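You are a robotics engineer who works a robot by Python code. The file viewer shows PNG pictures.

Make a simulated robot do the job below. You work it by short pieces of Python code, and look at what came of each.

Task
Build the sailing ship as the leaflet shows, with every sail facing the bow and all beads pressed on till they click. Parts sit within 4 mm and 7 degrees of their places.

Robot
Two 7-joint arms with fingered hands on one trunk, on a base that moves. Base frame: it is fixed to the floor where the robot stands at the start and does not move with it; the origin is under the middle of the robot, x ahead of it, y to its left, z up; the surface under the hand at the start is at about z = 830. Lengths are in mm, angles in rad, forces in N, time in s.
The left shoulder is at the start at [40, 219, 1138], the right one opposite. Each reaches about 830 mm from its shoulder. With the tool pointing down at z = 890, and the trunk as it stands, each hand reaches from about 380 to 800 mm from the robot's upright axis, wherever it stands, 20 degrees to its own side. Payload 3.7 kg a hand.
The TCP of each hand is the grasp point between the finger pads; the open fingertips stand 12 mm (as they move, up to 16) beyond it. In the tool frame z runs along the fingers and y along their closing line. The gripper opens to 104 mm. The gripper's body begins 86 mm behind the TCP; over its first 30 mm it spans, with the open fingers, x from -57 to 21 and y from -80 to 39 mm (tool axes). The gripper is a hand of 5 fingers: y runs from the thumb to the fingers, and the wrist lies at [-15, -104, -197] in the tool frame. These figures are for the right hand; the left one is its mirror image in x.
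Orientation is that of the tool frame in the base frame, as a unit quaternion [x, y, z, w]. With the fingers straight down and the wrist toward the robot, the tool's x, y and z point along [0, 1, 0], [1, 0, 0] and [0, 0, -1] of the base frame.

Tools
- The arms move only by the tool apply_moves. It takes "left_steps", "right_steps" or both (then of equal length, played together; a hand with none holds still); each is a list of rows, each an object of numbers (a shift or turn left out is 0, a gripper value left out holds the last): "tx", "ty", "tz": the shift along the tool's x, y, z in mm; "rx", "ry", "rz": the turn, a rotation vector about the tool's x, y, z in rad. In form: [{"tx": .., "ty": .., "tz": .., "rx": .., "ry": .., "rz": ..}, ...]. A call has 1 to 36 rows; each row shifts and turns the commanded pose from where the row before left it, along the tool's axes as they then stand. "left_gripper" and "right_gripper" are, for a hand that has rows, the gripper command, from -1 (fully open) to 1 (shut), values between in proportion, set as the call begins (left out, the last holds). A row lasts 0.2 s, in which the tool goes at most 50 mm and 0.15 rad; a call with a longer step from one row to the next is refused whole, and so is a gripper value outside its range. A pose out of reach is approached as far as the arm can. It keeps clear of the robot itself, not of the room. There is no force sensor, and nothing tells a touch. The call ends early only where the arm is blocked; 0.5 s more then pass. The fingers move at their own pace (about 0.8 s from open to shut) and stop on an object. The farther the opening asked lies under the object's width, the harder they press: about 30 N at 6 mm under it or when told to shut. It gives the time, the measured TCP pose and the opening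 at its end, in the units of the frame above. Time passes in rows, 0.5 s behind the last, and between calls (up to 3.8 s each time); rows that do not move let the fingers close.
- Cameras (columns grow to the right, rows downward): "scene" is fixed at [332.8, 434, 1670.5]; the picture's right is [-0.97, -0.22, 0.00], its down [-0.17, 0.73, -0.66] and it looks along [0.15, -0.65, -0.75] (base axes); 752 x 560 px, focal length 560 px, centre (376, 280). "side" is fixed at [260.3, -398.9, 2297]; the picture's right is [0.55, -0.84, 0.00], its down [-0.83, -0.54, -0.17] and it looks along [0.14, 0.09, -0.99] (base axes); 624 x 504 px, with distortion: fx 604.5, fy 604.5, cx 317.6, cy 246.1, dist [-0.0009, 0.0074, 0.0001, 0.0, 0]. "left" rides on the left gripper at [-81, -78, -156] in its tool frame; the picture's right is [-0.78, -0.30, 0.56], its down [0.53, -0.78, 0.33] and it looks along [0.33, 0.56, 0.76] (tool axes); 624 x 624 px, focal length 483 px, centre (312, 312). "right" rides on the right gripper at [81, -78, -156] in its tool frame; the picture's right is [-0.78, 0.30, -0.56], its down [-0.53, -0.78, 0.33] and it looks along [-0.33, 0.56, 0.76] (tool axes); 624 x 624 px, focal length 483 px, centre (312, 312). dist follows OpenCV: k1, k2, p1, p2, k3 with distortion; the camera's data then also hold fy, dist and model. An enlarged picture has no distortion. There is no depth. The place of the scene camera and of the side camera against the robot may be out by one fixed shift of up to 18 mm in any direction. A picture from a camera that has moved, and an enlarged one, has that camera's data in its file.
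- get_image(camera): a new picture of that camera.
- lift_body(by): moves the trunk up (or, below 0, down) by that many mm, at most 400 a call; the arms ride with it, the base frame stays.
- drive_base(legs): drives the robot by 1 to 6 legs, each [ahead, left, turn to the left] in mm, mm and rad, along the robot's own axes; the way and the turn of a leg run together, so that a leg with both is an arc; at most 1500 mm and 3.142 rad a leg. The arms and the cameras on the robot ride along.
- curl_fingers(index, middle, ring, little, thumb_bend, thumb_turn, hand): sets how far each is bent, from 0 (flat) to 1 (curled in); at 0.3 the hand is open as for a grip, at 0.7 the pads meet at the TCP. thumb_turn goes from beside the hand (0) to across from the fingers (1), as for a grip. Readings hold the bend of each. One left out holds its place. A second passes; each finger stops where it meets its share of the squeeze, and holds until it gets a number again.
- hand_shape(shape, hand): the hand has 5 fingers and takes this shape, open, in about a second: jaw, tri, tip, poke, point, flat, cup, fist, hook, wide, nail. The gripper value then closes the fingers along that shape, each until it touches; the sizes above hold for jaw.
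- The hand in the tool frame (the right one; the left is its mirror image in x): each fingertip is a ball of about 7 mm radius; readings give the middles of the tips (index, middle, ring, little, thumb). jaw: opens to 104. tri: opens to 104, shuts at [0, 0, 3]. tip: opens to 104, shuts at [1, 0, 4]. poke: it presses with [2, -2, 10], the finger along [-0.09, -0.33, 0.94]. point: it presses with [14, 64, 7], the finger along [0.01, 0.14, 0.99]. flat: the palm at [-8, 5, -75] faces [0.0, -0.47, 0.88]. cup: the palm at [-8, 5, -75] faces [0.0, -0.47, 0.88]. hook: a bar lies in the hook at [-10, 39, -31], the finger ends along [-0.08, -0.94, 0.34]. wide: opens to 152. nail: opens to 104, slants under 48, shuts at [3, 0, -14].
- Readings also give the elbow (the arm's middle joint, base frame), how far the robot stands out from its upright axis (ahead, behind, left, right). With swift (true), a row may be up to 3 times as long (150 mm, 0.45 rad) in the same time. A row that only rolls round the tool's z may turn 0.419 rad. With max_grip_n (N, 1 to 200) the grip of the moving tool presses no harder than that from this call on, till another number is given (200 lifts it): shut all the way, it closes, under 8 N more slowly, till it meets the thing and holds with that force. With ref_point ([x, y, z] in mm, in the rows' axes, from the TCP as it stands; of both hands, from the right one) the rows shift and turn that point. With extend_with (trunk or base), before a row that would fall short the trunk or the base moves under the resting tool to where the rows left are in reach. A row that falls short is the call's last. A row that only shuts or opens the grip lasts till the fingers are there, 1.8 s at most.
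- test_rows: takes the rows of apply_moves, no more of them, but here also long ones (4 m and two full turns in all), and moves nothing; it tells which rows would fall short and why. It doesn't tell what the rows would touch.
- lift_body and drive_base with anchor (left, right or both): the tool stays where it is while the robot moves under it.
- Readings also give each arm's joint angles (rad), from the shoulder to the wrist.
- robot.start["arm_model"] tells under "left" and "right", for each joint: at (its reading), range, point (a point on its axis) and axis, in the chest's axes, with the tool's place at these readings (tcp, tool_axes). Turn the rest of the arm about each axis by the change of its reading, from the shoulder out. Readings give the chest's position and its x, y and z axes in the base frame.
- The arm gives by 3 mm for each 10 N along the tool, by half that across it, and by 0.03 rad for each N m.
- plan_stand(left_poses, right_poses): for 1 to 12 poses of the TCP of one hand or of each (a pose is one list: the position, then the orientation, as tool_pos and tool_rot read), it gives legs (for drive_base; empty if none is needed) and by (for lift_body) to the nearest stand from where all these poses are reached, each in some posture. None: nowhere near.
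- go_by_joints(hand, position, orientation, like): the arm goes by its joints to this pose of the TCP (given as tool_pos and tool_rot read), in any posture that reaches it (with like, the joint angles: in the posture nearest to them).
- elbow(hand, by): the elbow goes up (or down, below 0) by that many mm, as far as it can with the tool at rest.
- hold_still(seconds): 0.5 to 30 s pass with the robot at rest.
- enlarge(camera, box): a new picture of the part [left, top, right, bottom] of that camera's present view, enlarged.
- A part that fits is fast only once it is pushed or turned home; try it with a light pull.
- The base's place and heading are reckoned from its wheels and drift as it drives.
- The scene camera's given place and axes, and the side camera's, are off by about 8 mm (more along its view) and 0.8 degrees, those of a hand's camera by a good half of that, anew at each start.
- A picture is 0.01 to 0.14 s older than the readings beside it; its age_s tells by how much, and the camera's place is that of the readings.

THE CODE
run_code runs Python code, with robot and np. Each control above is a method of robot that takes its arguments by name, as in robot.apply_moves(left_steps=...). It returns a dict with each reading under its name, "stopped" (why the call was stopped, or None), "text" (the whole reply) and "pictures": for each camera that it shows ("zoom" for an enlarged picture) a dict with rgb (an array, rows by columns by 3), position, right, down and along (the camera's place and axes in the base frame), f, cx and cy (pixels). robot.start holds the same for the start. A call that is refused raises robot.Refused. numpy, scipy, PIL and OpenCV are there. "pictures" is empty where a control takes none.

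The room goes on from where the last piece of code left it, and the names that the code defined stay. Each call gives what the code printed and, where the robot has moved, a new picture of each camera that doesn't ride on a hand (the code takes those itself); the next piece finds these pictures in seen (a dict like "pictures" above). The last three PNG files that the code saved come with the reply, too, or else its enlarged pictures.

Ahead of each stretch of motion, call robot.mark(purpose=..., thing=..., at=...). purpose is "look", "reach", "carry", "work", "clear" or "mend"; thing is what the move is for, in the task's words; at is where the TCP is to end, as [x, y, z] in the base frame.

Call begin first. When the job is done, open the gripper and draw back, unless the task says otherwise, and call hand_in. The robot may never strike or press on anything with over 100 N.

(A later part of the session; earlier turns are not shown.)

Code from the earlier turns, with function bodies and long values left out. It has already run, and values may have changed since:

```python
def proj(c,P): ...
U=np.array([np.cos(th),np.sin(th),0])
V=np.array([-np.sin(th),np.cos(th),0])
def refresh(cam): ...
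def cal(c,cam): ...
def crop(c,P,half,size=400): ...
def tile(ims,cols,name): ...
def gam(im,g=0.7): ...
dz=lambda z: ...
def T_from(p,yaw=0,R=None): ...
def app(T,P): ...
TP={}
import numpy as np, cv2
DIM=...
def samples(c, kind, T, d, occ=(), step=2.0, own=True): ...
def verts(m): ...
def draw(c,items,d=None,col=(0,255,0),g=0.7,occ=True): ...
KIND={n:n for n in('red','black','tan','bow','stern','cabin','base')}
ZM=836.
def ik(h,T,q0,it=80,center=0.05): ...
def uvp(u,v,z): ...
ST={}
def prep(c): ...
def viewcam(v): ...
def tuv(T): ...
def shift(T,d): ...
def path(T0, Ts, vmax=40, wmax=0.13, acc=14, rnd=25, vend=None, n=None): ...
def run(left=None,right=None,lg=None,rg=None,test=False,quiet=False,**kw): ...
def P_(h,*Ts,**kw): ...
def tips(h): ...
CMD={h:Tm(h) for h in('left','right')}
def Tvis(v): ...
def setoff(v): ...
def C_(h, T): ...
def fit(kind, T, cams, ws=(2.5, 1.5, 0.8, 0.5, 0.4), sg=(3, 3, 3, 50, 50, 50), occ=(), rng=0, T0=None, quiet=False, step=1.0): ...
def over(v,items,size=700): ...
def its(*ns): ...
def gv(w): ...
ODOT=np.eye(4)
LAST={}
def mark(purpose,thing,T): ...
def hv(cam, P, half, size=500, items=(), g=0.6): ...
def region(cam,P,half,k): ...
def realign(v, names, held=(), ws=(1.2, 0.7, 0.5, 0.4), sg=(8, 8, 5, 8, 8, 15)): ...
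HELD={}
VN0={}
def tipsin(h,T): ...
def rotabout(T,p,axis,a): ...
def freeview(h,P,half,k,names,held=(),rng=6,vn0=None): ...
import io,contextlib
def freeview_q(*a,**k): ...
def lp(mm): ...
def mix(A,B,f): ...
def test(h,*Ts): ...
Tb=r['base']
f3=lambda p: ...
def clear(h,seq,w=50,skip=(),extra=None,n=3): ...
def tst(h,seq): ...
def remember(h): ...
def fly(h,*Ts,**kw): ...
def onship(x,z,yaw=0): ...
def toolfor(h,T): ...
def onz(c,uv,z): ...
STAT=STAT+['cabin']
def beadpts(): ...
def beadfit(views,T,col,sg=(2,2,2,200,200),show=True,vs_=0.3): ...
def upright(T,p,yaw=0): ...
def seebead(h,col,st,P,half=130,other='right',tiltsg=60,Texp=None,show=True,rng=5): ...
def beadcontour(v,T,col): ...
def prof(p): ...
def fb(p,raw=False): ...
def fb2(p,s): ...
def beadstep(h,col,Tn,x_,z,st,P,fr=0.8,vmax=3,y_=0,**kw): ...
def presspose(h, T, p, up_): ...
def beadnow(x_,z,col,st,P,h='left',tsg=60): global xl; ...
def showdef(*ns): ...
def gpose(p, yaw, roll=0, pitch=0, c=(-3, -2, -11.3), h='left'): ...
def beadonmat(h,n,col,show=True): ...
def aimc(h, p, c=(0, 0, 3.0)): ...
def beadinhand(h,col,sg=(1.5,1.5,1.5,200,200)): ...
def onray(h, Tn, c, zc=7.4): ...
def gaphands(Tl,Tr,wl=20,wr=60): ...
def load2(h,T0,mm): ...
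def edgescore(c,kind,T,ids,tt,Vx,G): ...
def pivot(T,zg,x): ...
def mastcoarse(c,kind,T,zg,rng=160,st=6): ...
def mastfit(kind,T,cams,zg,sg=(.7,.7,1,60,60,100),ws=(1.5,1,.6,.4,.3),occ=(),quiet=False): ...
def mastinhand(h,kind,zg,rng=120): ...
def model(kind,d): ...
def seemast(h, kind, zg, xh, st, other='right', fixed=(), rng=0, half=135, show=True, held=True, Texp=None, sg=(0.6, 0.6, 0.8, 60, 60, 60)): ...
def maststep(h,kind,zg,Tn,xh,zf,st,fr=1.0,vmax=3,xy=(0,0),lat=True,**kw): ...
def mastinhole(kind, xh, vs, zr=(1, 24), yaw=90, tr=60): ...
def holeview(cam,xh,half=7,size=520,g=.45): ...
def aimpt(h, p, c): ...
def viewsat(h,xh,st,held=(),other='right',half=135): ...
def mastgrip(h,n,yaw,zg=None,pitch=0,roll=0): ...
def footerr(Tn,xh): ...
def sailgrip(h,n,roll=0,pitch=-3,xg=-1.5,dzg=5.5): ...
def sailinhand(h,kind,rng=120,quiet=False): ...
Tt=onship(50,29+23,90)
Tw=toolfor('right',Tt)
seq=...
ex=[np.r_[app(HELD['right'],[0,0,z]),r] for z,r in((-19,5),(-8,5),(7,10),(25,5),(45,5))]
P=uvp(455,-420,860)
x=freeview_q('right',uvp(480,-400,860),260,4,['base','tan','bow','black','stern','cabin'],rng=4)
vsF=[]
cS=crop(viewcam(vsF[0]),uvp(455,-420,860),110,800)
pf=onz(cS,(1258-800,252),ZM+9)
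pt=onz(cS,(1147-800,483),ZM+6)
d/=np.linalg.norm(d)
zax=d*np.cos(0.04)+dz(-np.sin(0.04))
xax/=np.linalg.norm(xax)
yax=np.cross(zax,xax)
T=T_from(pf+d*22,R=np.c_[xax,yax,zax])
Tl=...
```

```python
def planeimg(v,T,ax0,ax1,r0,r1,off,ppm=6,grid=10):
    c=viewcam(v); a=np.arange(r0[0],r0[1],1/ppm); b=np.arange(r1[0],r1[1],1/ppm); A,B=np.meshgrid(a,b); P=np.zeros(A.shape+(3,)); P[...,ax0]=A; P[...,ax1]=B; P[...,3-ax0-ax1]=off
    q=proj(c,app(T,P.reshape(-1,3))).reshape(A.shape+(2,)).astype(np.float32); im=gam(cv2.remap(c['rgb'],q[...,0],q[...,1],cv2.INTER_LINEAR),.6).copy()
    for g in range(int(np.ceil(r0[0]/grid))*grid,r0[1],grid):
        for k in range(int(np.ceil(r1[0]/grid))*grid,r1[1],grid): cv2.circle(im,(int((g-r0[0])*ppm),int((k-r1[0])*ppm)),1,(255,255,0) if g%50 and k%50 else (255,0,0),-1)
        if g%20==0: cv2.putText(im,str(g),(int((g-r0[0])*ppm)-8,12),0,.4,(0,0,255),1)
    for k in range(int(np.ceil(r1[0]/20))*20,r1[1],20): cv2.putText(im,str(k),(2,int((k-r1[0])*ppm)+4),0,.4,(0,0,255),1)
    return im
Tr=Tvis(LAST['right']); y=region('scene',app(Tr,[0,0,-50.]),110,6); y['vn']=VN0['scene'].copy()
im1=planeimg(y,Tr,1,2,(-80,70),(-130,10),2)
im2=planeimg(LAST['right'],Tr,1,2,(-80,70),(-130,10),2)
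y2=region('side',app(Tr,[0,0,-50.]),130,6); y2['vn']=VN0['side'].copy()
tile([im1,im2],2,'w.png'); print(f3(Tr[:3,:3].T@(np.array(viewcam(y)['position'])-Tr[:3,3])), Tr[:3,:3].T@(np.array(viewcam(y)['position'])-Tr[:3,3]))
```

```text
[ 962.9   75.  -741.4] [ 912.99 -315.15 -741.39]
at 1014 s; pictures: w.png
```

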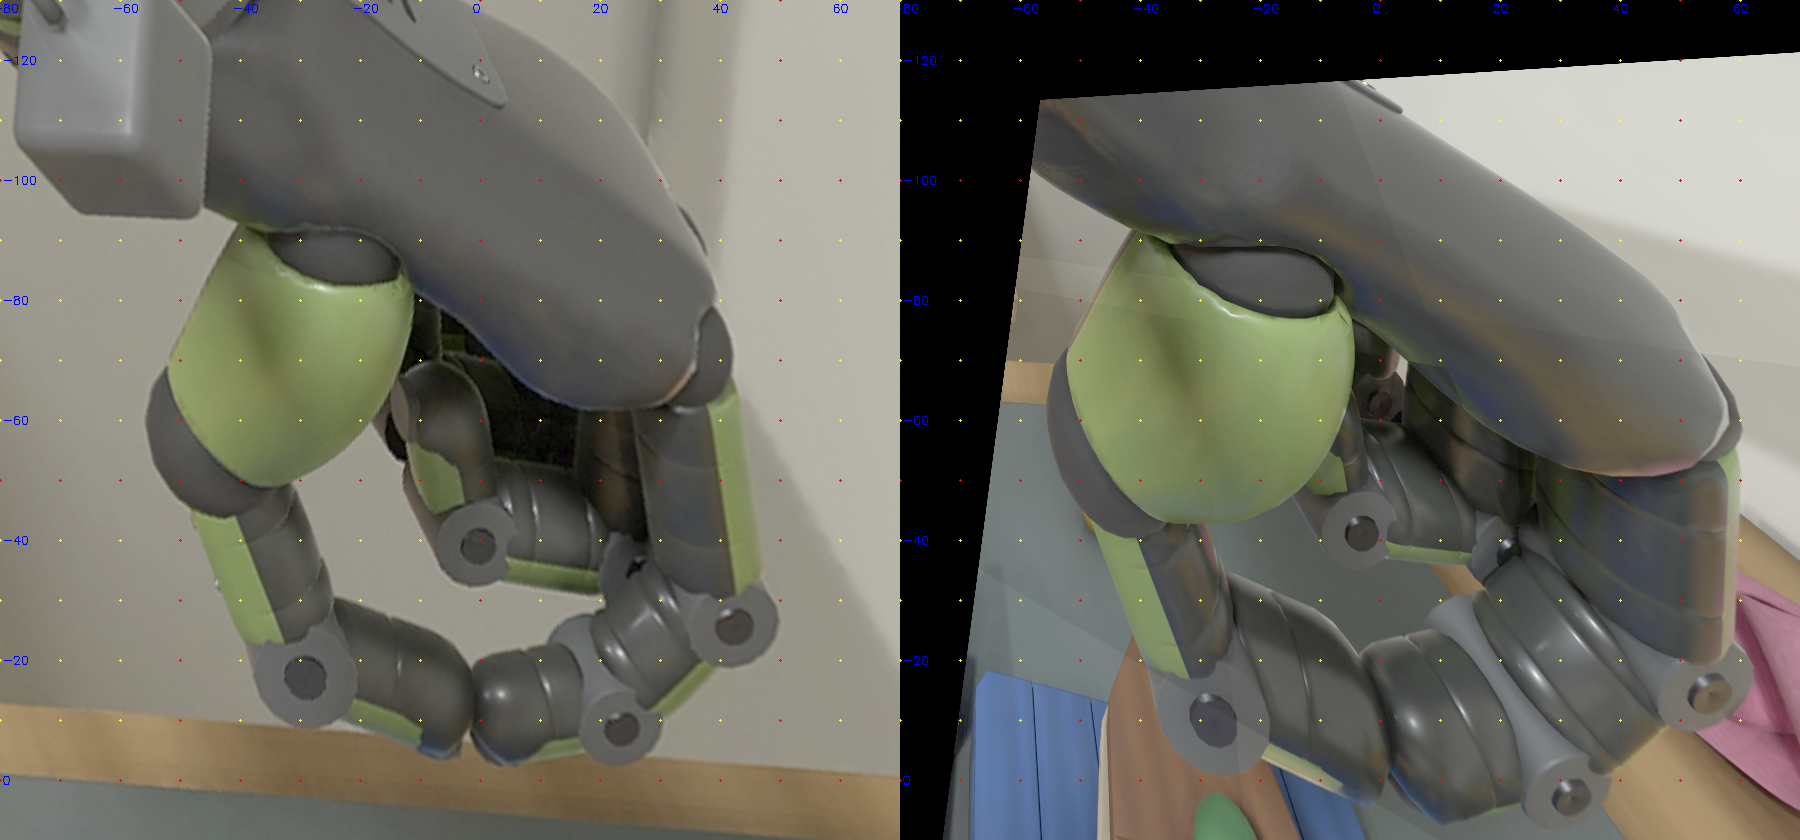

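```python
def handpts(h,T,w=30):
    # spheres round the nail-shaped hand (right hand; mirrored for the left)
    y0=-3+0.12*min(w,25); yi=y0+w/2+7.6; yt=y0-w/2-7.6
    P=[(3,yi,-14,7.5),(3,yi-4.5,-7,2.5),(4,yi+17-.1*w,-17-.15*w,9.5),(4.5,30+.33*w,-26-.12*w,9),(5,38.5+.25*w,-34.5-.1*w,10),(5,35+.15*w,-55,10),(5,30,-72,14),
       (2,yt,-15,8),(2,yt+4.5,-7.5,2.5),(0,yt-21+.1*w,-22-.05*w,10.5),(0,-38-.25*w,-40,9.5),(0,-45-.15*w,-59,13),(0,-32,-72,22),(-5,-45,-105,30),
       (-9,25,-29,10.5),(-26,25,-31,10.5),(-43,20,-42,10.5),(-9,-2,-40,9.5),(-26,-4,-43,10),(-40,-6,-50,10),(-9,-3,-50,8),(-15,20,-85,18),(-40,15,-90,18),(-20,-15,-105,36),(-15,-60,-145,45),(-15,-104,-197,58),(84,-83,-163,27),(50,-88,-168,16)]
    P=np.array(P,float); P[:,0]*=(1 if h=='right' else -1); return app(T,P[:,:3]),P[:,3]
def boxes(n,T):
    k=KIND[n]; d=DIM; B=[]
    if k[:4]=='sail':
        H=d['h'+k[4]]; B=[((-6.5,-6.5,0),(6.5,6.5,H)),((6.5,-d['yl'+k[4]]/2,H-3.7),(9.5,d['yl'+k[4]]/2,H-1.1))]
        for f in(0,1/3,2/3): wd=(d['wb'+k[4]]*(1-f)+d['wt'+k[4]]*f)/2; B.append(((6.5,-wd,0),(7.9,wd,(H-3.6)*(f+1/3))))
    elif k[:4]=='mast': B=[((-6,-6,0),(6,6,14)),((-3,-3,-23),(3,3,d['ml'+k[4]]+6))]
    elif k=='base': B=[((-125,-55,-24),(125,55,0))]
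    elif k in('red','black','tan'):
        g=lambda s:d[k+s]; B=[((g('x0'),-g('w'),0),(g('x3')-12,g('w'),8)),((0,-g('y3')-3,0),(g('x3')+4,g('y3')+3,8)),((0,-g('y3')*.8,0),(g('x3')+12,g('y3')*.8,8)),((0,-9,0),(g('x4')-3,9,8)),((0,-4,0),(g('x4'),4,8))]
    elif k=='bow': B=[((-13,-27,0),(15,27,8)),((0,-22,0),(28,22,8)),((0,-16,0),(36,16,8)),((0,-9,0),(43,9,8)),((0,-4,0),(46,4,8))]
    else: Vx=verts(model(k,d)); B=[(Vx.min(0),Vx.max(0))]
    return [(T,np.array(a,float),np.array(b,float)) for a,b in B]
def clear(h,seq,w=30,skip=(),extra=None,n=4,mat=False):
    O=[(k,)+b for k,T in TP.items() if k not in skip for b in boxes(k,T)]; best={}
    for i,T in enumerate(seq):
        P,R=handpts(h,T,w)
        if extra is not None: P=np.vstack([P,app(T,np.array(extra)[:,:3])]); R=np.r_[R,np.array(extra)[:,3]]
        ds=[]
        for k,To,lo,hi in O:
            q=app(np.linalg.inv(To),P); ds.append((k,np.linalg.norm(np.maximum(np.maximum(lo-q,q-hi),0),axis=1)-R))
        d=((701+0.572*(P[:,2]-837))-P@U)*0.868; dv=np.maximum(-8-P@V,0); ds.append(('leaflet',np.where(dv>0,np.hypot(np.maximum(d,0),dv),d)-R))
        if mat: ds.append(('mat',P[:,2]-ZM-R))
        for k,d in ds:
            j=int(np.argmin(d))
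            if k not in best or d[j]<best[k][0]: best[k]=(round(float(d[j]),1),i,j)
    print('clear',sorted([(v,k) for k,v in best.items()])[:n])
TP['mF']=Tl
pf=app(Tl,[0,0,-15.5]); pf[2]=ZM+9.6
for yaw,roll in((11,0),(15,0),(15,8),(15,-8),(18,0),(13,-10)):
    T=gpose(pf,yaw,roll,-2,c=(-2.6,-1.5,-14.5),h='right'); print(yaw,roll,f3(T[:3,2]*100),end=' '); clear('right',[shift(T,dz(z)) for z in(0,10,20,30,45)],w=16,skip=('mF',))
```

```text
11 0 [  3.4   0.7 -99.9] clear [((-2.0, 0, 10), 'sRR'), ((8.8, 0, 9), 'kmF'), ((10.9, 1, 4), 'tan'), ((11.7, 0, 4), 'base')]
15 0 [  3.4   0.9 -99.9] clear [((0.8, 0, 10), 'sRR'), ((6.5, 0, 9), 'kmF'), ((8.7, 1, 4), 'tan'), ((9.1, 0, 4), 'base')]
15 8 [ -0.2  14.3 -99. ] clear [((2.0, 0, 9), 'sRR'), ((5.5, 0, 9), 'kmF'), ((11.0, 0, 2), 'base'), ((11.1, 1, 4), 'tan')]
15 -8 [  7.  -12.5 -99. ] clear [((-2.5, 0, 10), 'sRR'), ((6.0, 0, 4), 'base'), ((6.7, 1, 4), 'tan'), ((7.5, 0, 9), 'kmF')]
18 0 [  3.3   1.1 -99.9] clear [((2.8, 0, 9), 'sRR'), ((4.8, 0, 9), 'kmF'), ((7.1, 0, 4), 'base'), ((7.4, 1, 4), 'tan')]
13 -10 [  7.3 -16.1 -98.4] clear [((-4.5, 0, 10), 'sRR'), ((6.5, 0, 4), 'base'), ((6.9, 1, 4), 'tan'), ((8.7, 2, 4), 'bow')]
at 1014 s; pictures: none, as the robot has not moved
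```

```python
CN=(-2.6,-1.5,-14.5)
Tg1=gpose(app(Tl,[0,0,-16.])*[1,1,0]+dz(ZM+9.6),16,8,0,c=CN,h='right')
clear('right',[shift(Tg1,dz(z)) for z in(0,10,20,30,45)],w=16,skip=('mF',))
zg2=66
p2=uvp(486,-511,ZM+9.6); T2=gpose(p2,14,-10,-1,c=CN,h='right'); clear('right',[shift(T2,dz(z)) for z in(0,10,20,30,45)],w=16,skip=('mF',))
Tl2=rotabout(Tl,Tl[:3,3],[0,0,1],np.radians(14-10.6)); d=p2-app(Tl2,[0,0,zg2]); d[2]=0; Tl2=shift(Tl2,d); print([f3(app(Tl2,[0,0,z])).tolist() for z in(-23,0,14,28,94)],f3(d))
Hd=np.linalg.inv(T2)@Tl2
best=[]
for yw in(0,90,180,270):
    Tw=onship(50,23+16,yw)@np.linalg.inv(Hd); print(yw,f3(Tw[:3,2]*100),f3(Tw[:3,1]*100),'wrist',f3(app(Tw,[-15,-104,-197])))
    if (Tw[:3,2]@V)>.5: TwI=Tw
clear('right',[shift(TwI,dz(z)) for z in(0,-8)],w=6,skip=('mF',),n=5)
way=[shift(T2,dz(40)),shift(mix(T2,TwI,.35),uvp(0,-30,85)),shift(mix(T2,TwI,.8),uvp(0,-35,70)),shift(TwI,dz(40)),TwI]
test('right',shift(Tg1,dz(50)),Tg1,T2,*way)
for T in way: print(f3(T[:3,3]),'foot',f3(app(T@Hd,[0,0,-23])),'wrist',f3(app(T,[-15,-104,-197])))
def chestT():
    return ODOT@T_from(ST['chest position'],R=np.array(ST['chest axes']).T)
q=np.array(ST['right_joint angles'])
for T in [Tg1,T2]+way:
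    q,e,m,p=ik('right',np.linalg.inv(chestT())@T,q); print(q.round(2),round(e,1),round(m,2),'elbow',f3(app(chestT(),p[3])))
```

```text
clear [((3.5, 0, 9), 'sRR'), ((4.6, 0, 9), 'kmF'), ((10.2, 1, 4), 'tan'), ((10.8, 1, 2), 'base')]
clear [((-0.9, 0, 9), 'kmF'), ((8.1, 0, 11), 'sRR'), ((13.0, 1, 4), 'tan'), ((14.1, 0, 15), 'yR')]
[[507.5, -597.3, 844.5], [502.0, -575.0, 843.6], [498.6, -561.4, 843.0], [495.2, -547.8, 842.5], [479.2, -483.9, 839.8]] [ 28.8 -91.1   0. ]
0 [ 98.5  11.  -13.4] [ 11.1 -99.4   0.1] wrist [ 327.8 -311.2  972.9]
90 [-11.   98.5 -13.3] [99.4 11.1  0.2] wrist [ 446.4 -591.4  972.6]
180 [-98.5 -11.  -13.3] [-11.1  99.4   0.3] wrist [ 726.6 -472.8  972.6]
270 [ 11.  -98.5 -13.4] [-99.4 -11.1   0.3] wrist [ 607.9 -192.6  972.9]
clear [((5.0, 1, 19), 'gL'), ((12.8, 1, 16), 'bow'), ((20.8, 1, 16), 'tan'), ((28.8, 1, 16), 'black'), ((37.1, 1, 16), 'red')]
every row is in reach
right 
[ 488.9 -515.5  873.1] foot [ 507.5 -597.3  884.5] wrist [ 380.1 -522.9 1067.9]
[ 502.6 -499.4  963. ] foot [ 517.3 -575.   927.8] wrist [ 411.6 -608.3 1135.5]
[ 520.1 -445.1 1005.8] foot [ 524.6 -479.1  928.4] wrist [ 439.8 -641.1 1076.6]
[ 527.9 -383.8 1001.5] foot [ 527.1 -391.9  917.3] wrist [ 446.4 -591.4 1012.6]
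[ 527.9 -383.8  961.5] foot [ 527.1 -391.9  877.3] wrist [ 446.4 -591.4  972.6]
[ 1.06  0.78 -1.47  1.74  1.01 -0.73  0.49] 0.0 0.77 elbow [ 148.9 -725.3 1089.4]
[ 1.03  0.72 -1.45  1.83  0.57 -0.98  0.68] 0.0 0.69 elbow [ 161.1 -712.9 1076.2]
[ 1.08  0.74 -1.4   1.89  0.65 -1.06  0.65] 0.0 0.62 elbow [ 162.2 -718.9 1090.2]
[ 1.15  0.83 -1.21  1.74  1.42 -0.89  0.41] 0.0 0.77 elbow [ 147.5 -736.  1116.6]
[ 0.86  0.66 -0.86  1.49  1.98 -0.88  0.22] 0.0 0.88 elbow [ 153.4 -698.5 1043.8]
[ 0.64  0.43 -0.65  1.44  1.98 -0.88  0.23] 0.0 0.83 elbow [ 157.7 -634.7  977.7]
[ 0.56  0.34 -0.55  1.34  1.91 -0.97  0.13] 0.0 0.74 elbow [ 153.3 -606.2  955.6]
at 1014 s; pictures: scene, side
```

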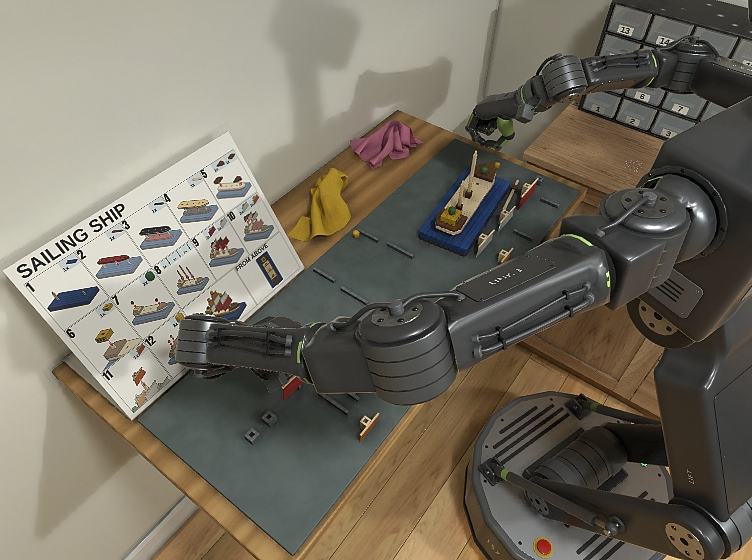

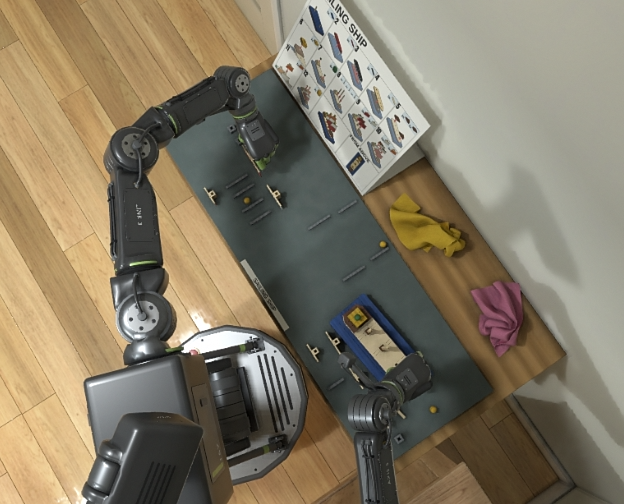

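```python
cS0=cal(refresh('scene'),'scene'); cD0=cal(refresh('side'),'side')
for z in(600,650,700,750,800,830): print(z,f3(onz(cS0,(525,150),z)),f3(onz(cD0,(465,464),z)),'cab',f3(onz(cS0,(580,112),z)))
tile([hv('scene',onz(cS0,(560,140),760),230,700),hv('side',onz(cD0,(440,465),760),130,700)],2,'w.png')
```

```text
600 [ 632.6 -964.8  600. ] [ 558.4 -733.8  600. ] cab [  580.2 -1279.7   600. ]
650 [ 609.3 -895.3  650. ] [ 553.4 -720.1  650. ] cab [  559.4 -1195.5   650. ]
700 [ 586.1 -825.8  700. ] [ 548.4 -706.5  700. ] cab [  538.6 -1111.3   700. ]
750 [ 562.8 -756.3  750. ] [ 543.4 -692.9  750. ] cab [  517.8 -1027.1   750. ]
800 [ 539.6 -686.8  800. ] [ 538.4 -679.3  800. ] cab [ 497.  -942.9  800. ]
830 [ 525.6 -645.1  830. ] [ 535.4 -671.1  830. ] cab [ 484.5 -892.4  830. ]
at 1014 s; pictures: w.png
```

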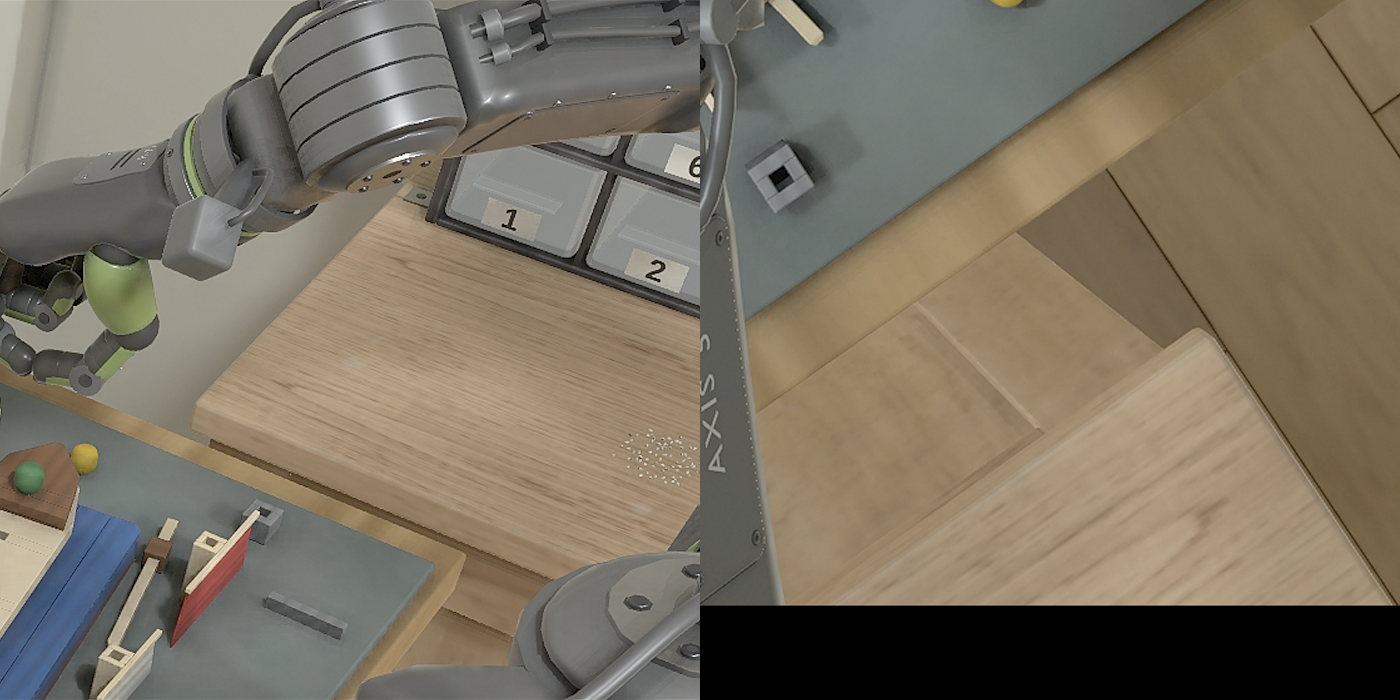

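```python
Tr=Tvis(LAST['right'])
seq=fly('right',shift(mix(Tr,Tg1,.6),uvp(0,-22,45)),shift(Tg1,uvp(2,-5,62)),shift(Tg1,uvp(1,-2,34)),rnd=12,acc=9,vend=5,vmax=32)
tst('right',seq); clear('right',seq,w=16)
mark('mend','fore mast',Tg1)
run(right=seq,rg=gv(16),max_grip_n=20); print(tips('right')[[0,4]])
NF=['mF','kmF','sRR','base','tan','bow','sW2','yR']
x=freeview('right',app(Tl,[0,0,20.]),170,4,NF[1:],rng=4); LAST['right']=x; setoff(x); remember('right')
Tl=fit('mastF',Tl,[viewcam(x),viewcam(vsF[0]),viewcam(vsF[1])],ws=(1.5,1,.6,.4),sg=(1,.3,1,10,40,10),occ=its('sW2','sRR','base')); TP['mF']=Tl
print(tuv(Tvis(x)),tipsin('right',Tl)[[0,4]].round(1))
tile([over(x,its(*NF),900)],1,'w.png')
```

```text
11 every row is in reach
right 
clear [((7.1, 10, 9), 'sRR'), ((15.5, 10, 4), 'bow'), ((16.8, 10, 4), 'tan'), ((21.4, 10, 1), 'mF')]
right t 1016.3 rows 11 cmd [ 477.17 -501.87  862.57   15.65] dev [-0.03 -1.63  2.33 -2.93  1.73  0.81] w 15.6
[[  2.9  15.5 -12.7]
 [  1.9 -15.5 -15.4]]
  right vn [ 1.61 -0.18 -0.46 -2.37 -0.1  -1.78] n 682 mad 0.045
fit mastF d [-0.06 -0.05  0.31  1.55 -1.24 -0.36] sd [0.04 0.13 0.08 3.49 1.29 6.77] n [306, 246, 104] mad [0.044, 0.09, 0.071]
[ 478.62 -502.89  866.43   15.71] [[ 17.6 -34.9 -18.9]
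 [-13.1 -37.6 -23.1]]
at 1016 s; pictures: scene, side, w.png
```

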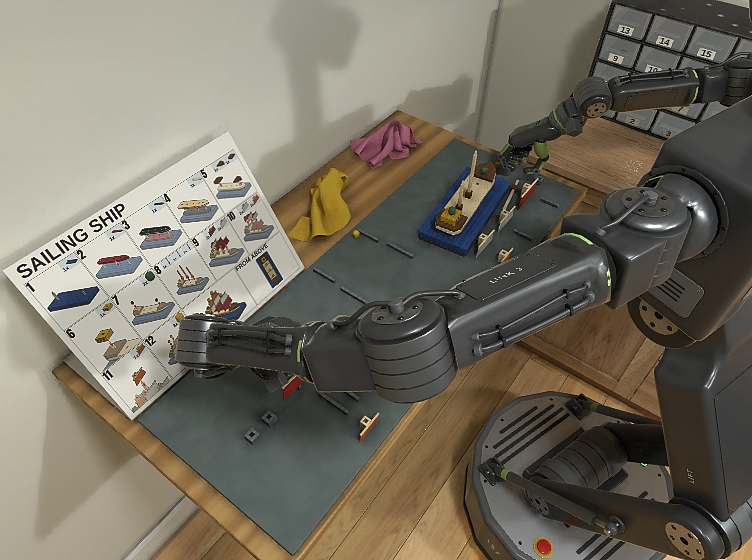

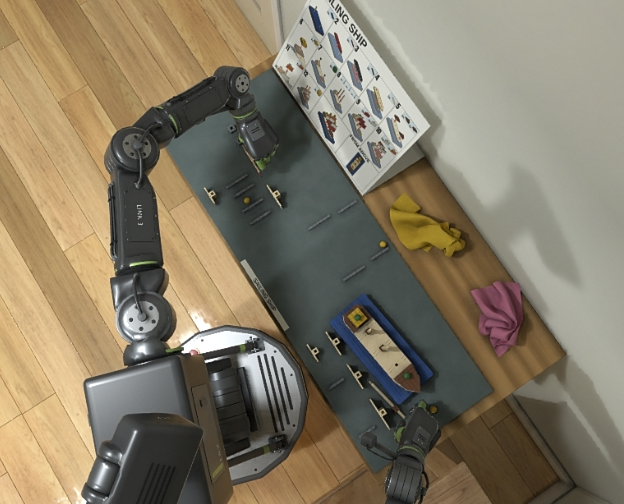

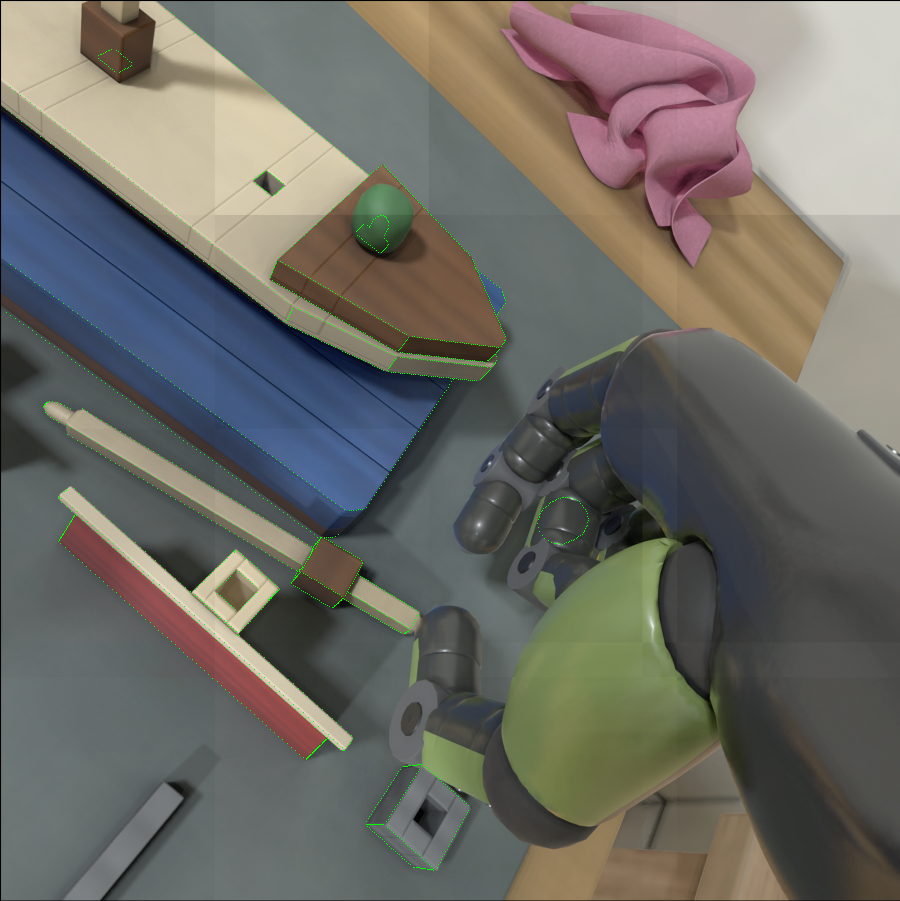

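```python
pf=app(Tl,[0,0,-15.5])*[1,1,0]+dz(ZM+10.7); Tg=aimpt('right',pf,(-2.5,-1.0,-14.05)); print(f3(Tg[:3,3]-CMD['right'][:3,3]))
clear('right',[shift(Tvis(x),Tg[:3,3]-CMD['right'][:3,3]+dz(z)) for z in(0,8,16,24)],w=16,skip=('mF',))
run(right=P_('right',shift(Tg,uvp(.5,-1.5,26)),shift(Tg,uvp(.3,-1,10)),Tg,vmax=8,acc=5,vend=3,rnd=2))
x=freeview('right',app(Tl,[0,0,20.]),150,4,NF[1:],rng=3); LAST['right']=x; setoff(x)
print(tuv(Tvis(x)),tipsin('right',Tl)[[0,4]].round(1),app(Tvis(x),tips('right'))[[0,4],2]-ZM)
tile([hv('right',app(Tl,[0,0,-10.]),50,700,its('mF','sRR')),hv('scene',app(Tl,[0,0,-10.])+dz(10),60,700,its('mF','sRR'))],2,'w.png')
```

```text
[ -1.5   3.9 -32.7]
clear [((2.6, 2, 9), 'sRR'), ((5.8, 0, 9), 'kmF'), ((10.1, 0, 2), 'base'), ((10.1, 1, 4), 'tan')]
right t 1017.7 rows 6 cmd [ 475.64 -498.    829.88   15.65] dev [-2.12 -0.43  2.42 -2.93  1.73  0.81] w 15.6
  right vn [ 1.55 -1.24  1.22 -0.49 -0.5  -2.08] n 648 mad 0.04
[ 476.53 -498.69  833.13   15.73] [[ 15.9  -1.8 -13.1]
 [-14.8  -4.5 -17.3]] [ 8.87 11.3 ]
at 1018 s; pictures: scene, side, w.png
```

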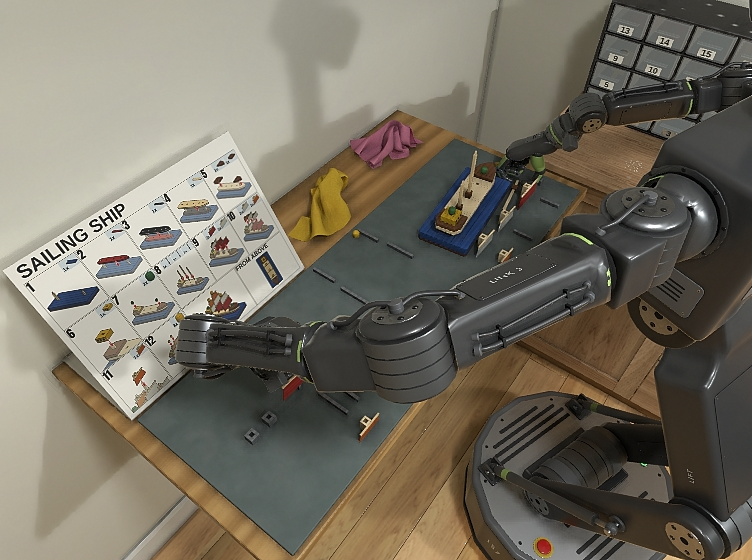

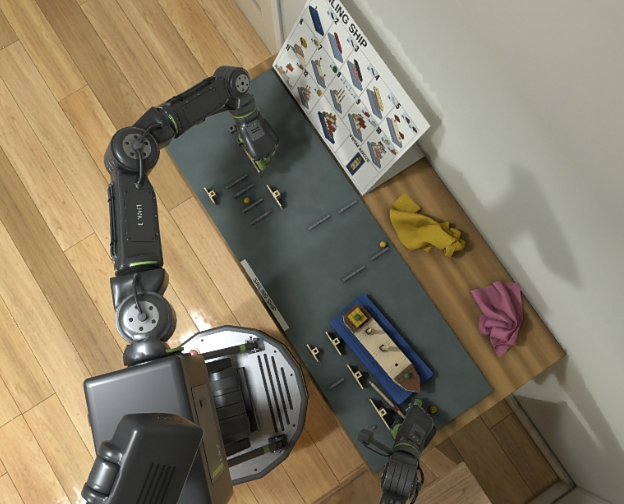

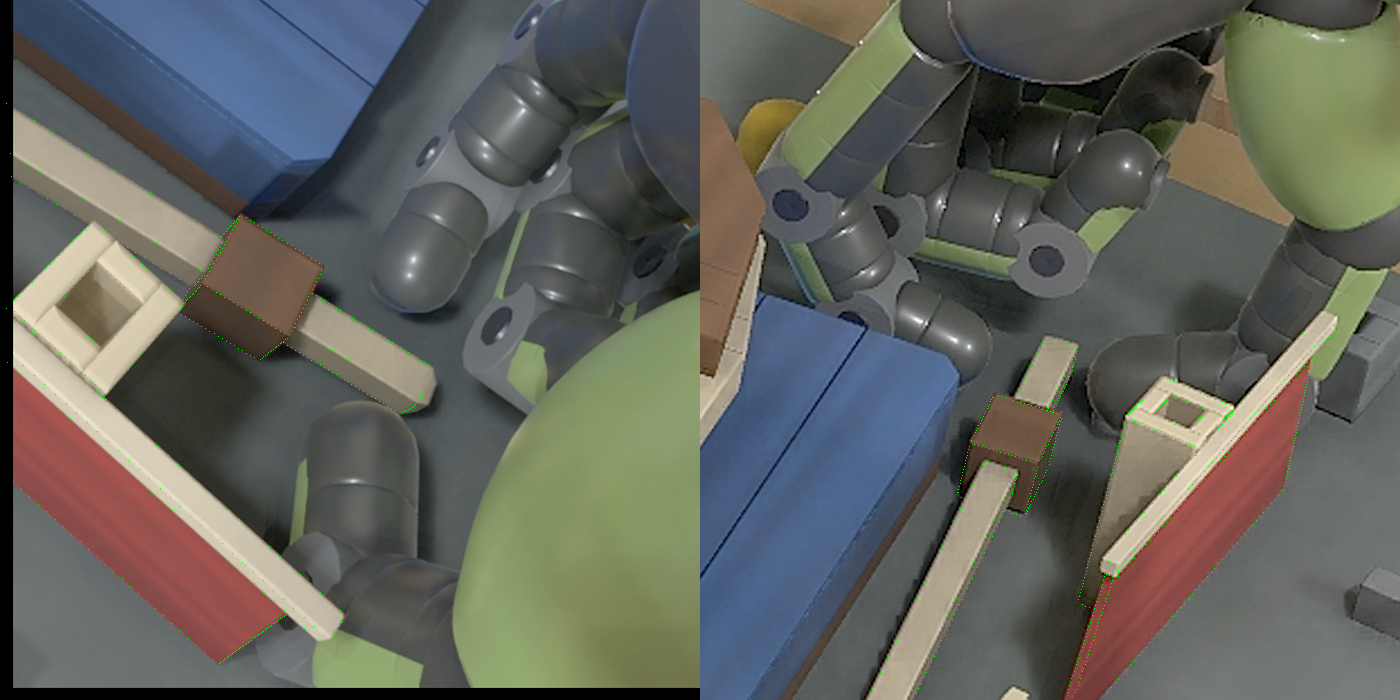

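```python
T0_=Tvis(LAST['right'])
run(right=[CMD['right']]*2,rg=1,max_grip_n=4); print(tips('right')[[0,4]])
run(right=[shift(CMD['right'],dz(z)) for z in(2,4.5,5.5)]); print(tips('right')[[0,4]])
x=freeview('right',app(Tl,[0,0,20.]),150,4,NF[1:],rng=3); LAST['right']=x; setoff(x)
def sceneview(P,half,names,held=(),cam='scene'):
    y=region(cam,P,half,6); y['vn']=VN0[cam].copy()
    with contextlib.redirect_stdout(io.StringIO()): realign(y,names,held,sg=(.5,.5,.5,.5,.5,.5))
    return y
def search(kind,T,zg,cams,grids,occ=()):
    Cs=[]
    for c in cams:
        prep(c); ids,tt,Vx=samples(c,kind,T,DIM,occ=occ,step=1.5); ppm=c['f']/((T[:3,3]-c['position'])@c['along'])
        if not len(ids): continue
        f=cv2.GaussianBlur(c['_f'],(0,0),max(0.5*ppm,1)); Cs.append((c,ids,tt,Vx,(cv2.Sobel(f,cv2.CV_32F,1,0),cv2.Sobel(f,cv2.CV_32F,0,1))))
    import itertools
    return max((pivot(T,zg,np.array(g,float)) for g in itertools.product(*grids)),key=lambda Tq:sum(edgescore(c,kind,Tq,ids,tt,Vx,G) for c,ids,tt,Vx,G in Cs))
y=sceneview(uvp(480,-450,850),140,['base','tan','bow','sRR','sW2','sW1'])
cams=[viewcam(x),viewcam(y)]; oc=its('sW2','sRR','base')
Te=search('mastF',shift(Tl,dz(5.5)),-15,cams,[(-3,-1.5,0,1.5),(-2,0,2),(0,),range(-120,121,15),range(-135,136,15),(0,)],oc)
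Tn=mastfit('mastF',Te,cams,-15,sg=(1.5,1.5,1.5,40,40,150),occ=oc)
print([f3(app(Tn,[0,0,z])).tolist() for z in(-23,7,94)],tipsin('right',Tn)[[0,4]].round(1))
tile([hv('right',app(Tn,[0,0,5.]),55,700,[('mastF',Tn)]+its('sRR')),hv('scene',app(Tn,[0,0,25.]),70,700,[('mastF',Tn)]+its('sRR'))],2,'w.png')
```

```text
right t 1019.2 rows 2 cmd [ 475.64 -498.    829.88   15.65] dev [-2.12 -0.43  2.62 -2.93  1.73  0.81] w 1.6
[[  4.    5.8 -13.4]
 [  2.6 -11.3 -14.8]]
right t 1020.0 rows 3 cmd [ 475.64 -498.    835.38   15.65] dev [-0.47 -1.23  1.02 -2.93  1.73  0.81] w 1.7
[[  4.    5.8 -13.4]
 [  2.6 -11.3 -14.8]]
  right vn [ 1.07  0.49  2.69 -0.85 -0.74 -1.4 ] n 664 mad 0.042
mast d [  0.94   0.42  -0.1   26.17 -22.56  53.45] sd [0.05 0.12 0.04 2.07 0.94 5.15] n [322, 370] mad [0.032, 0.121]
[[477.9, -506.0, 850.0], [468.3, -477.7, 847.4], [440.3, -395.6, 839.7]] [[  7.1  -2.  -13.9]
 [-10.1  -2.2 -14.7]]
at 1020 s; pictures: scene, side, w.png
```

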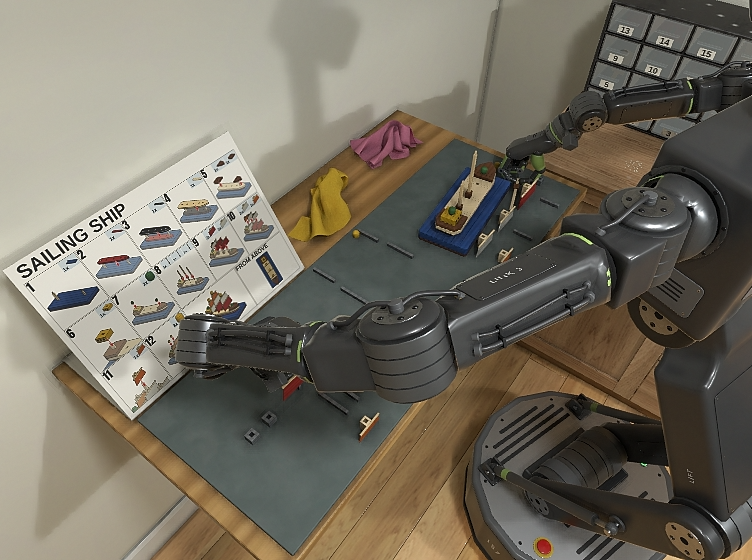

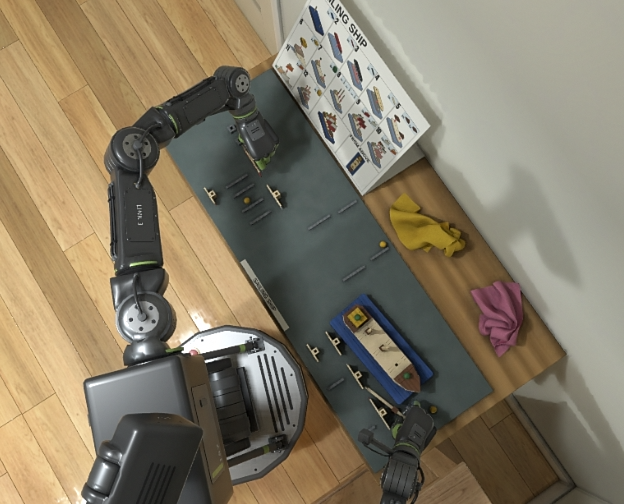

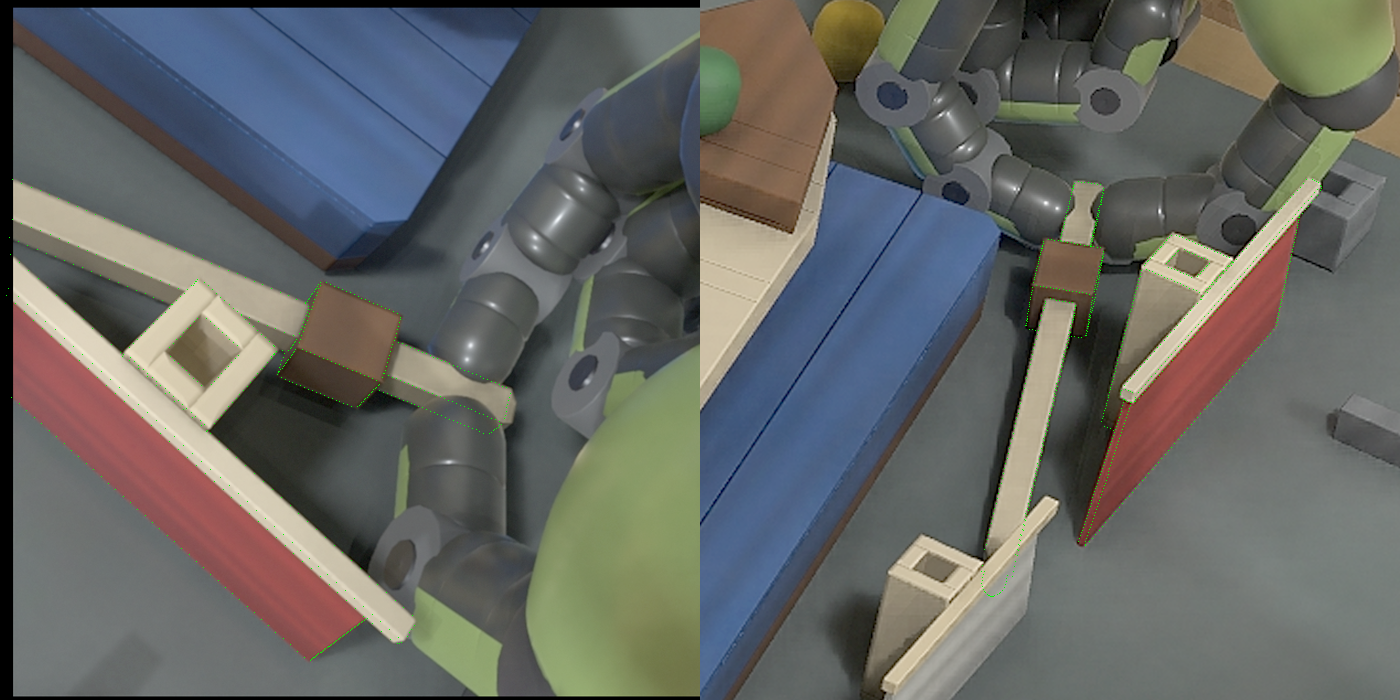

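```python
T0_=Tvis(LAST['right']); pp=app(Tn,[0,0,-14.3]); ya=np.degrees(np.arctan2(Tn[:3,2]@V,Tn[:3,2]@U))-90; print(ya)
def dirv(a): return np.array(uvp(-np.sin(np.radians(a)),np.cos(np.radians(a)),0))
def pulled(p,yaw):
    T=rotabout(T0_,pp,[0,0,1],np.radians(yaw-ya)); return shift(T,p-pp)
pE=uvp(490,-505,0)-dirv(12)*(68+14.3)+dz(ZM+7.0)
way=[pulled(pp-dirv(ya)*12+dz(6),ya),pulled(pp-dirv(ya)*58+uvp(2,0,7),ya-1),pulled(pE+dz(7),12.5),pulled(pE,12)]
seq=P_('right',*[C_('right',T) for T in way],vmax=14,acc=5,vend=3,rnd=5,wmax=.04); sq=path(T0_,way,vmax=14,acc=5,vend=3,rnd=5,wmax=.04)
clear('right',sq,w=3,skip=('mF',)); tst('right',seq)
Hd=np.linalg.inv(T0_)@Tn
for T in sq:
    Tq=T@Hd; P=app(Tq,[[0,0,z] for z in range(-20,95,4)]); P[:,2]=ZM+4; out=[]
    for k in('base','sRR','sW2','kmF'):
        out.append(min((np.linalg.norm(np.maximum(np.maximum(lo-app(np.linalg.inv(To),P),app(np.linalg.inv(To),P)-hi),0),axis=1)-np.where(np.abs(np.arange(-20,95,4)-7)<8,6,3)).min() for To,lo,hi in boxes(k,TP[k])))
    print(f3(P[-1]),np.round(out,1))
```

```text
18.804127780642318
clear [((4.4, 1, 9), 'kmF'), ((6.5, 0, 9), 'sRR'), ((13.3, 0, 2), 'base'), ((14.2, 0, 4), 'tan')]
11 every row is in reach
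right 
[ 441.9 -400.3  841.3] [ 7.9 10.3  5.4 34.5]
[ 444.3 -407.2  841.3] [ 9.  10.3 11.4 33.2]
[ 449.1 -418.8  841.3] [10.3 11.  23.5 32. ]
[ 454.4 -431.   841.3] [ 9.4 12.1 36.7 31.2]
[ 459.7 -443.2  841.3] [ 8.4 13.1 49.9 32.1]
[ 465.7 -455.1  841.3] [ 6.7 15.7 63.3 36.1]
[ 473.5 -466.5  841.3] [ 2.8 23.6 77.  38.5]
[ 479.7 -475.6  841.3] [ 0.2 30.4 88.  40.9]
[ 483.8 -480.9  841.3] [ 5.4 35.6 94.6 42.9]
[ 484.8 -482.   841.3] [ 6.6 36.9 96.1 43.4]
[ 485.1 -481.9  841.3] [ 6.6 37.2 96.2 43.6]
at 1020 s; pictures: scene, side
```

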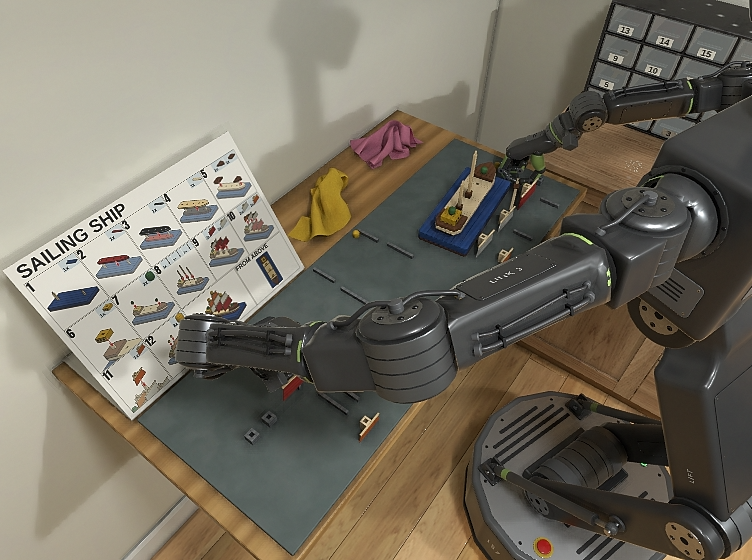

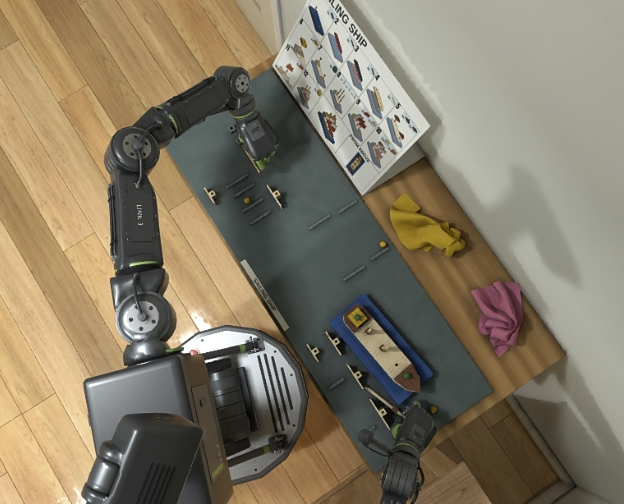

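```python
pE=uvp(489,-505,0)-dirv(14)*(68+14.3)+dz(ZM+7.2)
way=[pulled(pp-dirv(ya)*12+dz(6),ya),pulled(pp-dirv(ya)*78+uvp(1,0,7),ya-.5),pulled(pE+dz(4),14.5),pulled(pE,14)]
seq=P_('right',*[C_('right',T) for T in way],vmax=14,acc=5,vend=3,rnd=4,wmax=.03)
mark('mend','fore mast',way[-1])
run(right=seq); print(tips('right')[[0,4]])
Te=way[-1]@Hd
y=sceneview(uvp(490,-480,850),150,['base','tan','bow','sRR','sW2','kmF']); x=freeview('right',app(Te,[0,0,70.]),190,4,['kmF','sRR','base','tan','bow','yR'],rng=4); LAST['right']=x; setoff(x)
cams=[viewcam(x),viewcam(y)]
Te=search('mastF',Tvis(x)@Hd,-15,cams,[(-1.5,0,1.5),(-2,0,2),(0,),range(-90,91,15),range(-90,91,15),(0,)],oc)
Tn=mastfit('mastF',Te,cams,-15,sg=(1.5,1.5,1.5,40,40,150),occ=oc); print([f3(app(Tn,[0,0,z])).tolist() for z in(-23,7,68,94)],tipsin('right',Tn)[[0,4]].round(1))
tile([over(x,[('mastF',Tn)]+its('sRR','base'),750),hv('scene',app(Tn,[0,0,35.]),75,750,[('mastF',Tn)]+its('sRR'))],2,'w.png')
```

```text
right t 1022.7 rows 12 cmd [ 509.39 -585.23  830.64   10.84] dev [-0.79 -1.64  2.46  2.24  1.86  1.95] w 0.0
[[  5.    4.  -12.4]
 [  2.8 -10.2 -14.9]]
  right vn [ 2.13 -0.14 -0.43  0.37  3.01 -1.16] n 306 mad 0.057
mast d [ -0.17  -0.2    0.29 100.99 -51.36  77.7 ] sd [0.07 0.15 0.05 3.16 1.48 6.84] n [328, 362] mad [0.052, 0.172]
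[[510.2, -593.3, 847.2], [499.1, -565.5, 845.2], [476.5, -509.0, 841.3], [466.9, -484.9, 839.6]] [[  7.2  -1.6 -13.9]
 [ -7.4  -1.6 -13.8]]
at 1023 s; pictures: scene, side, w.png
```

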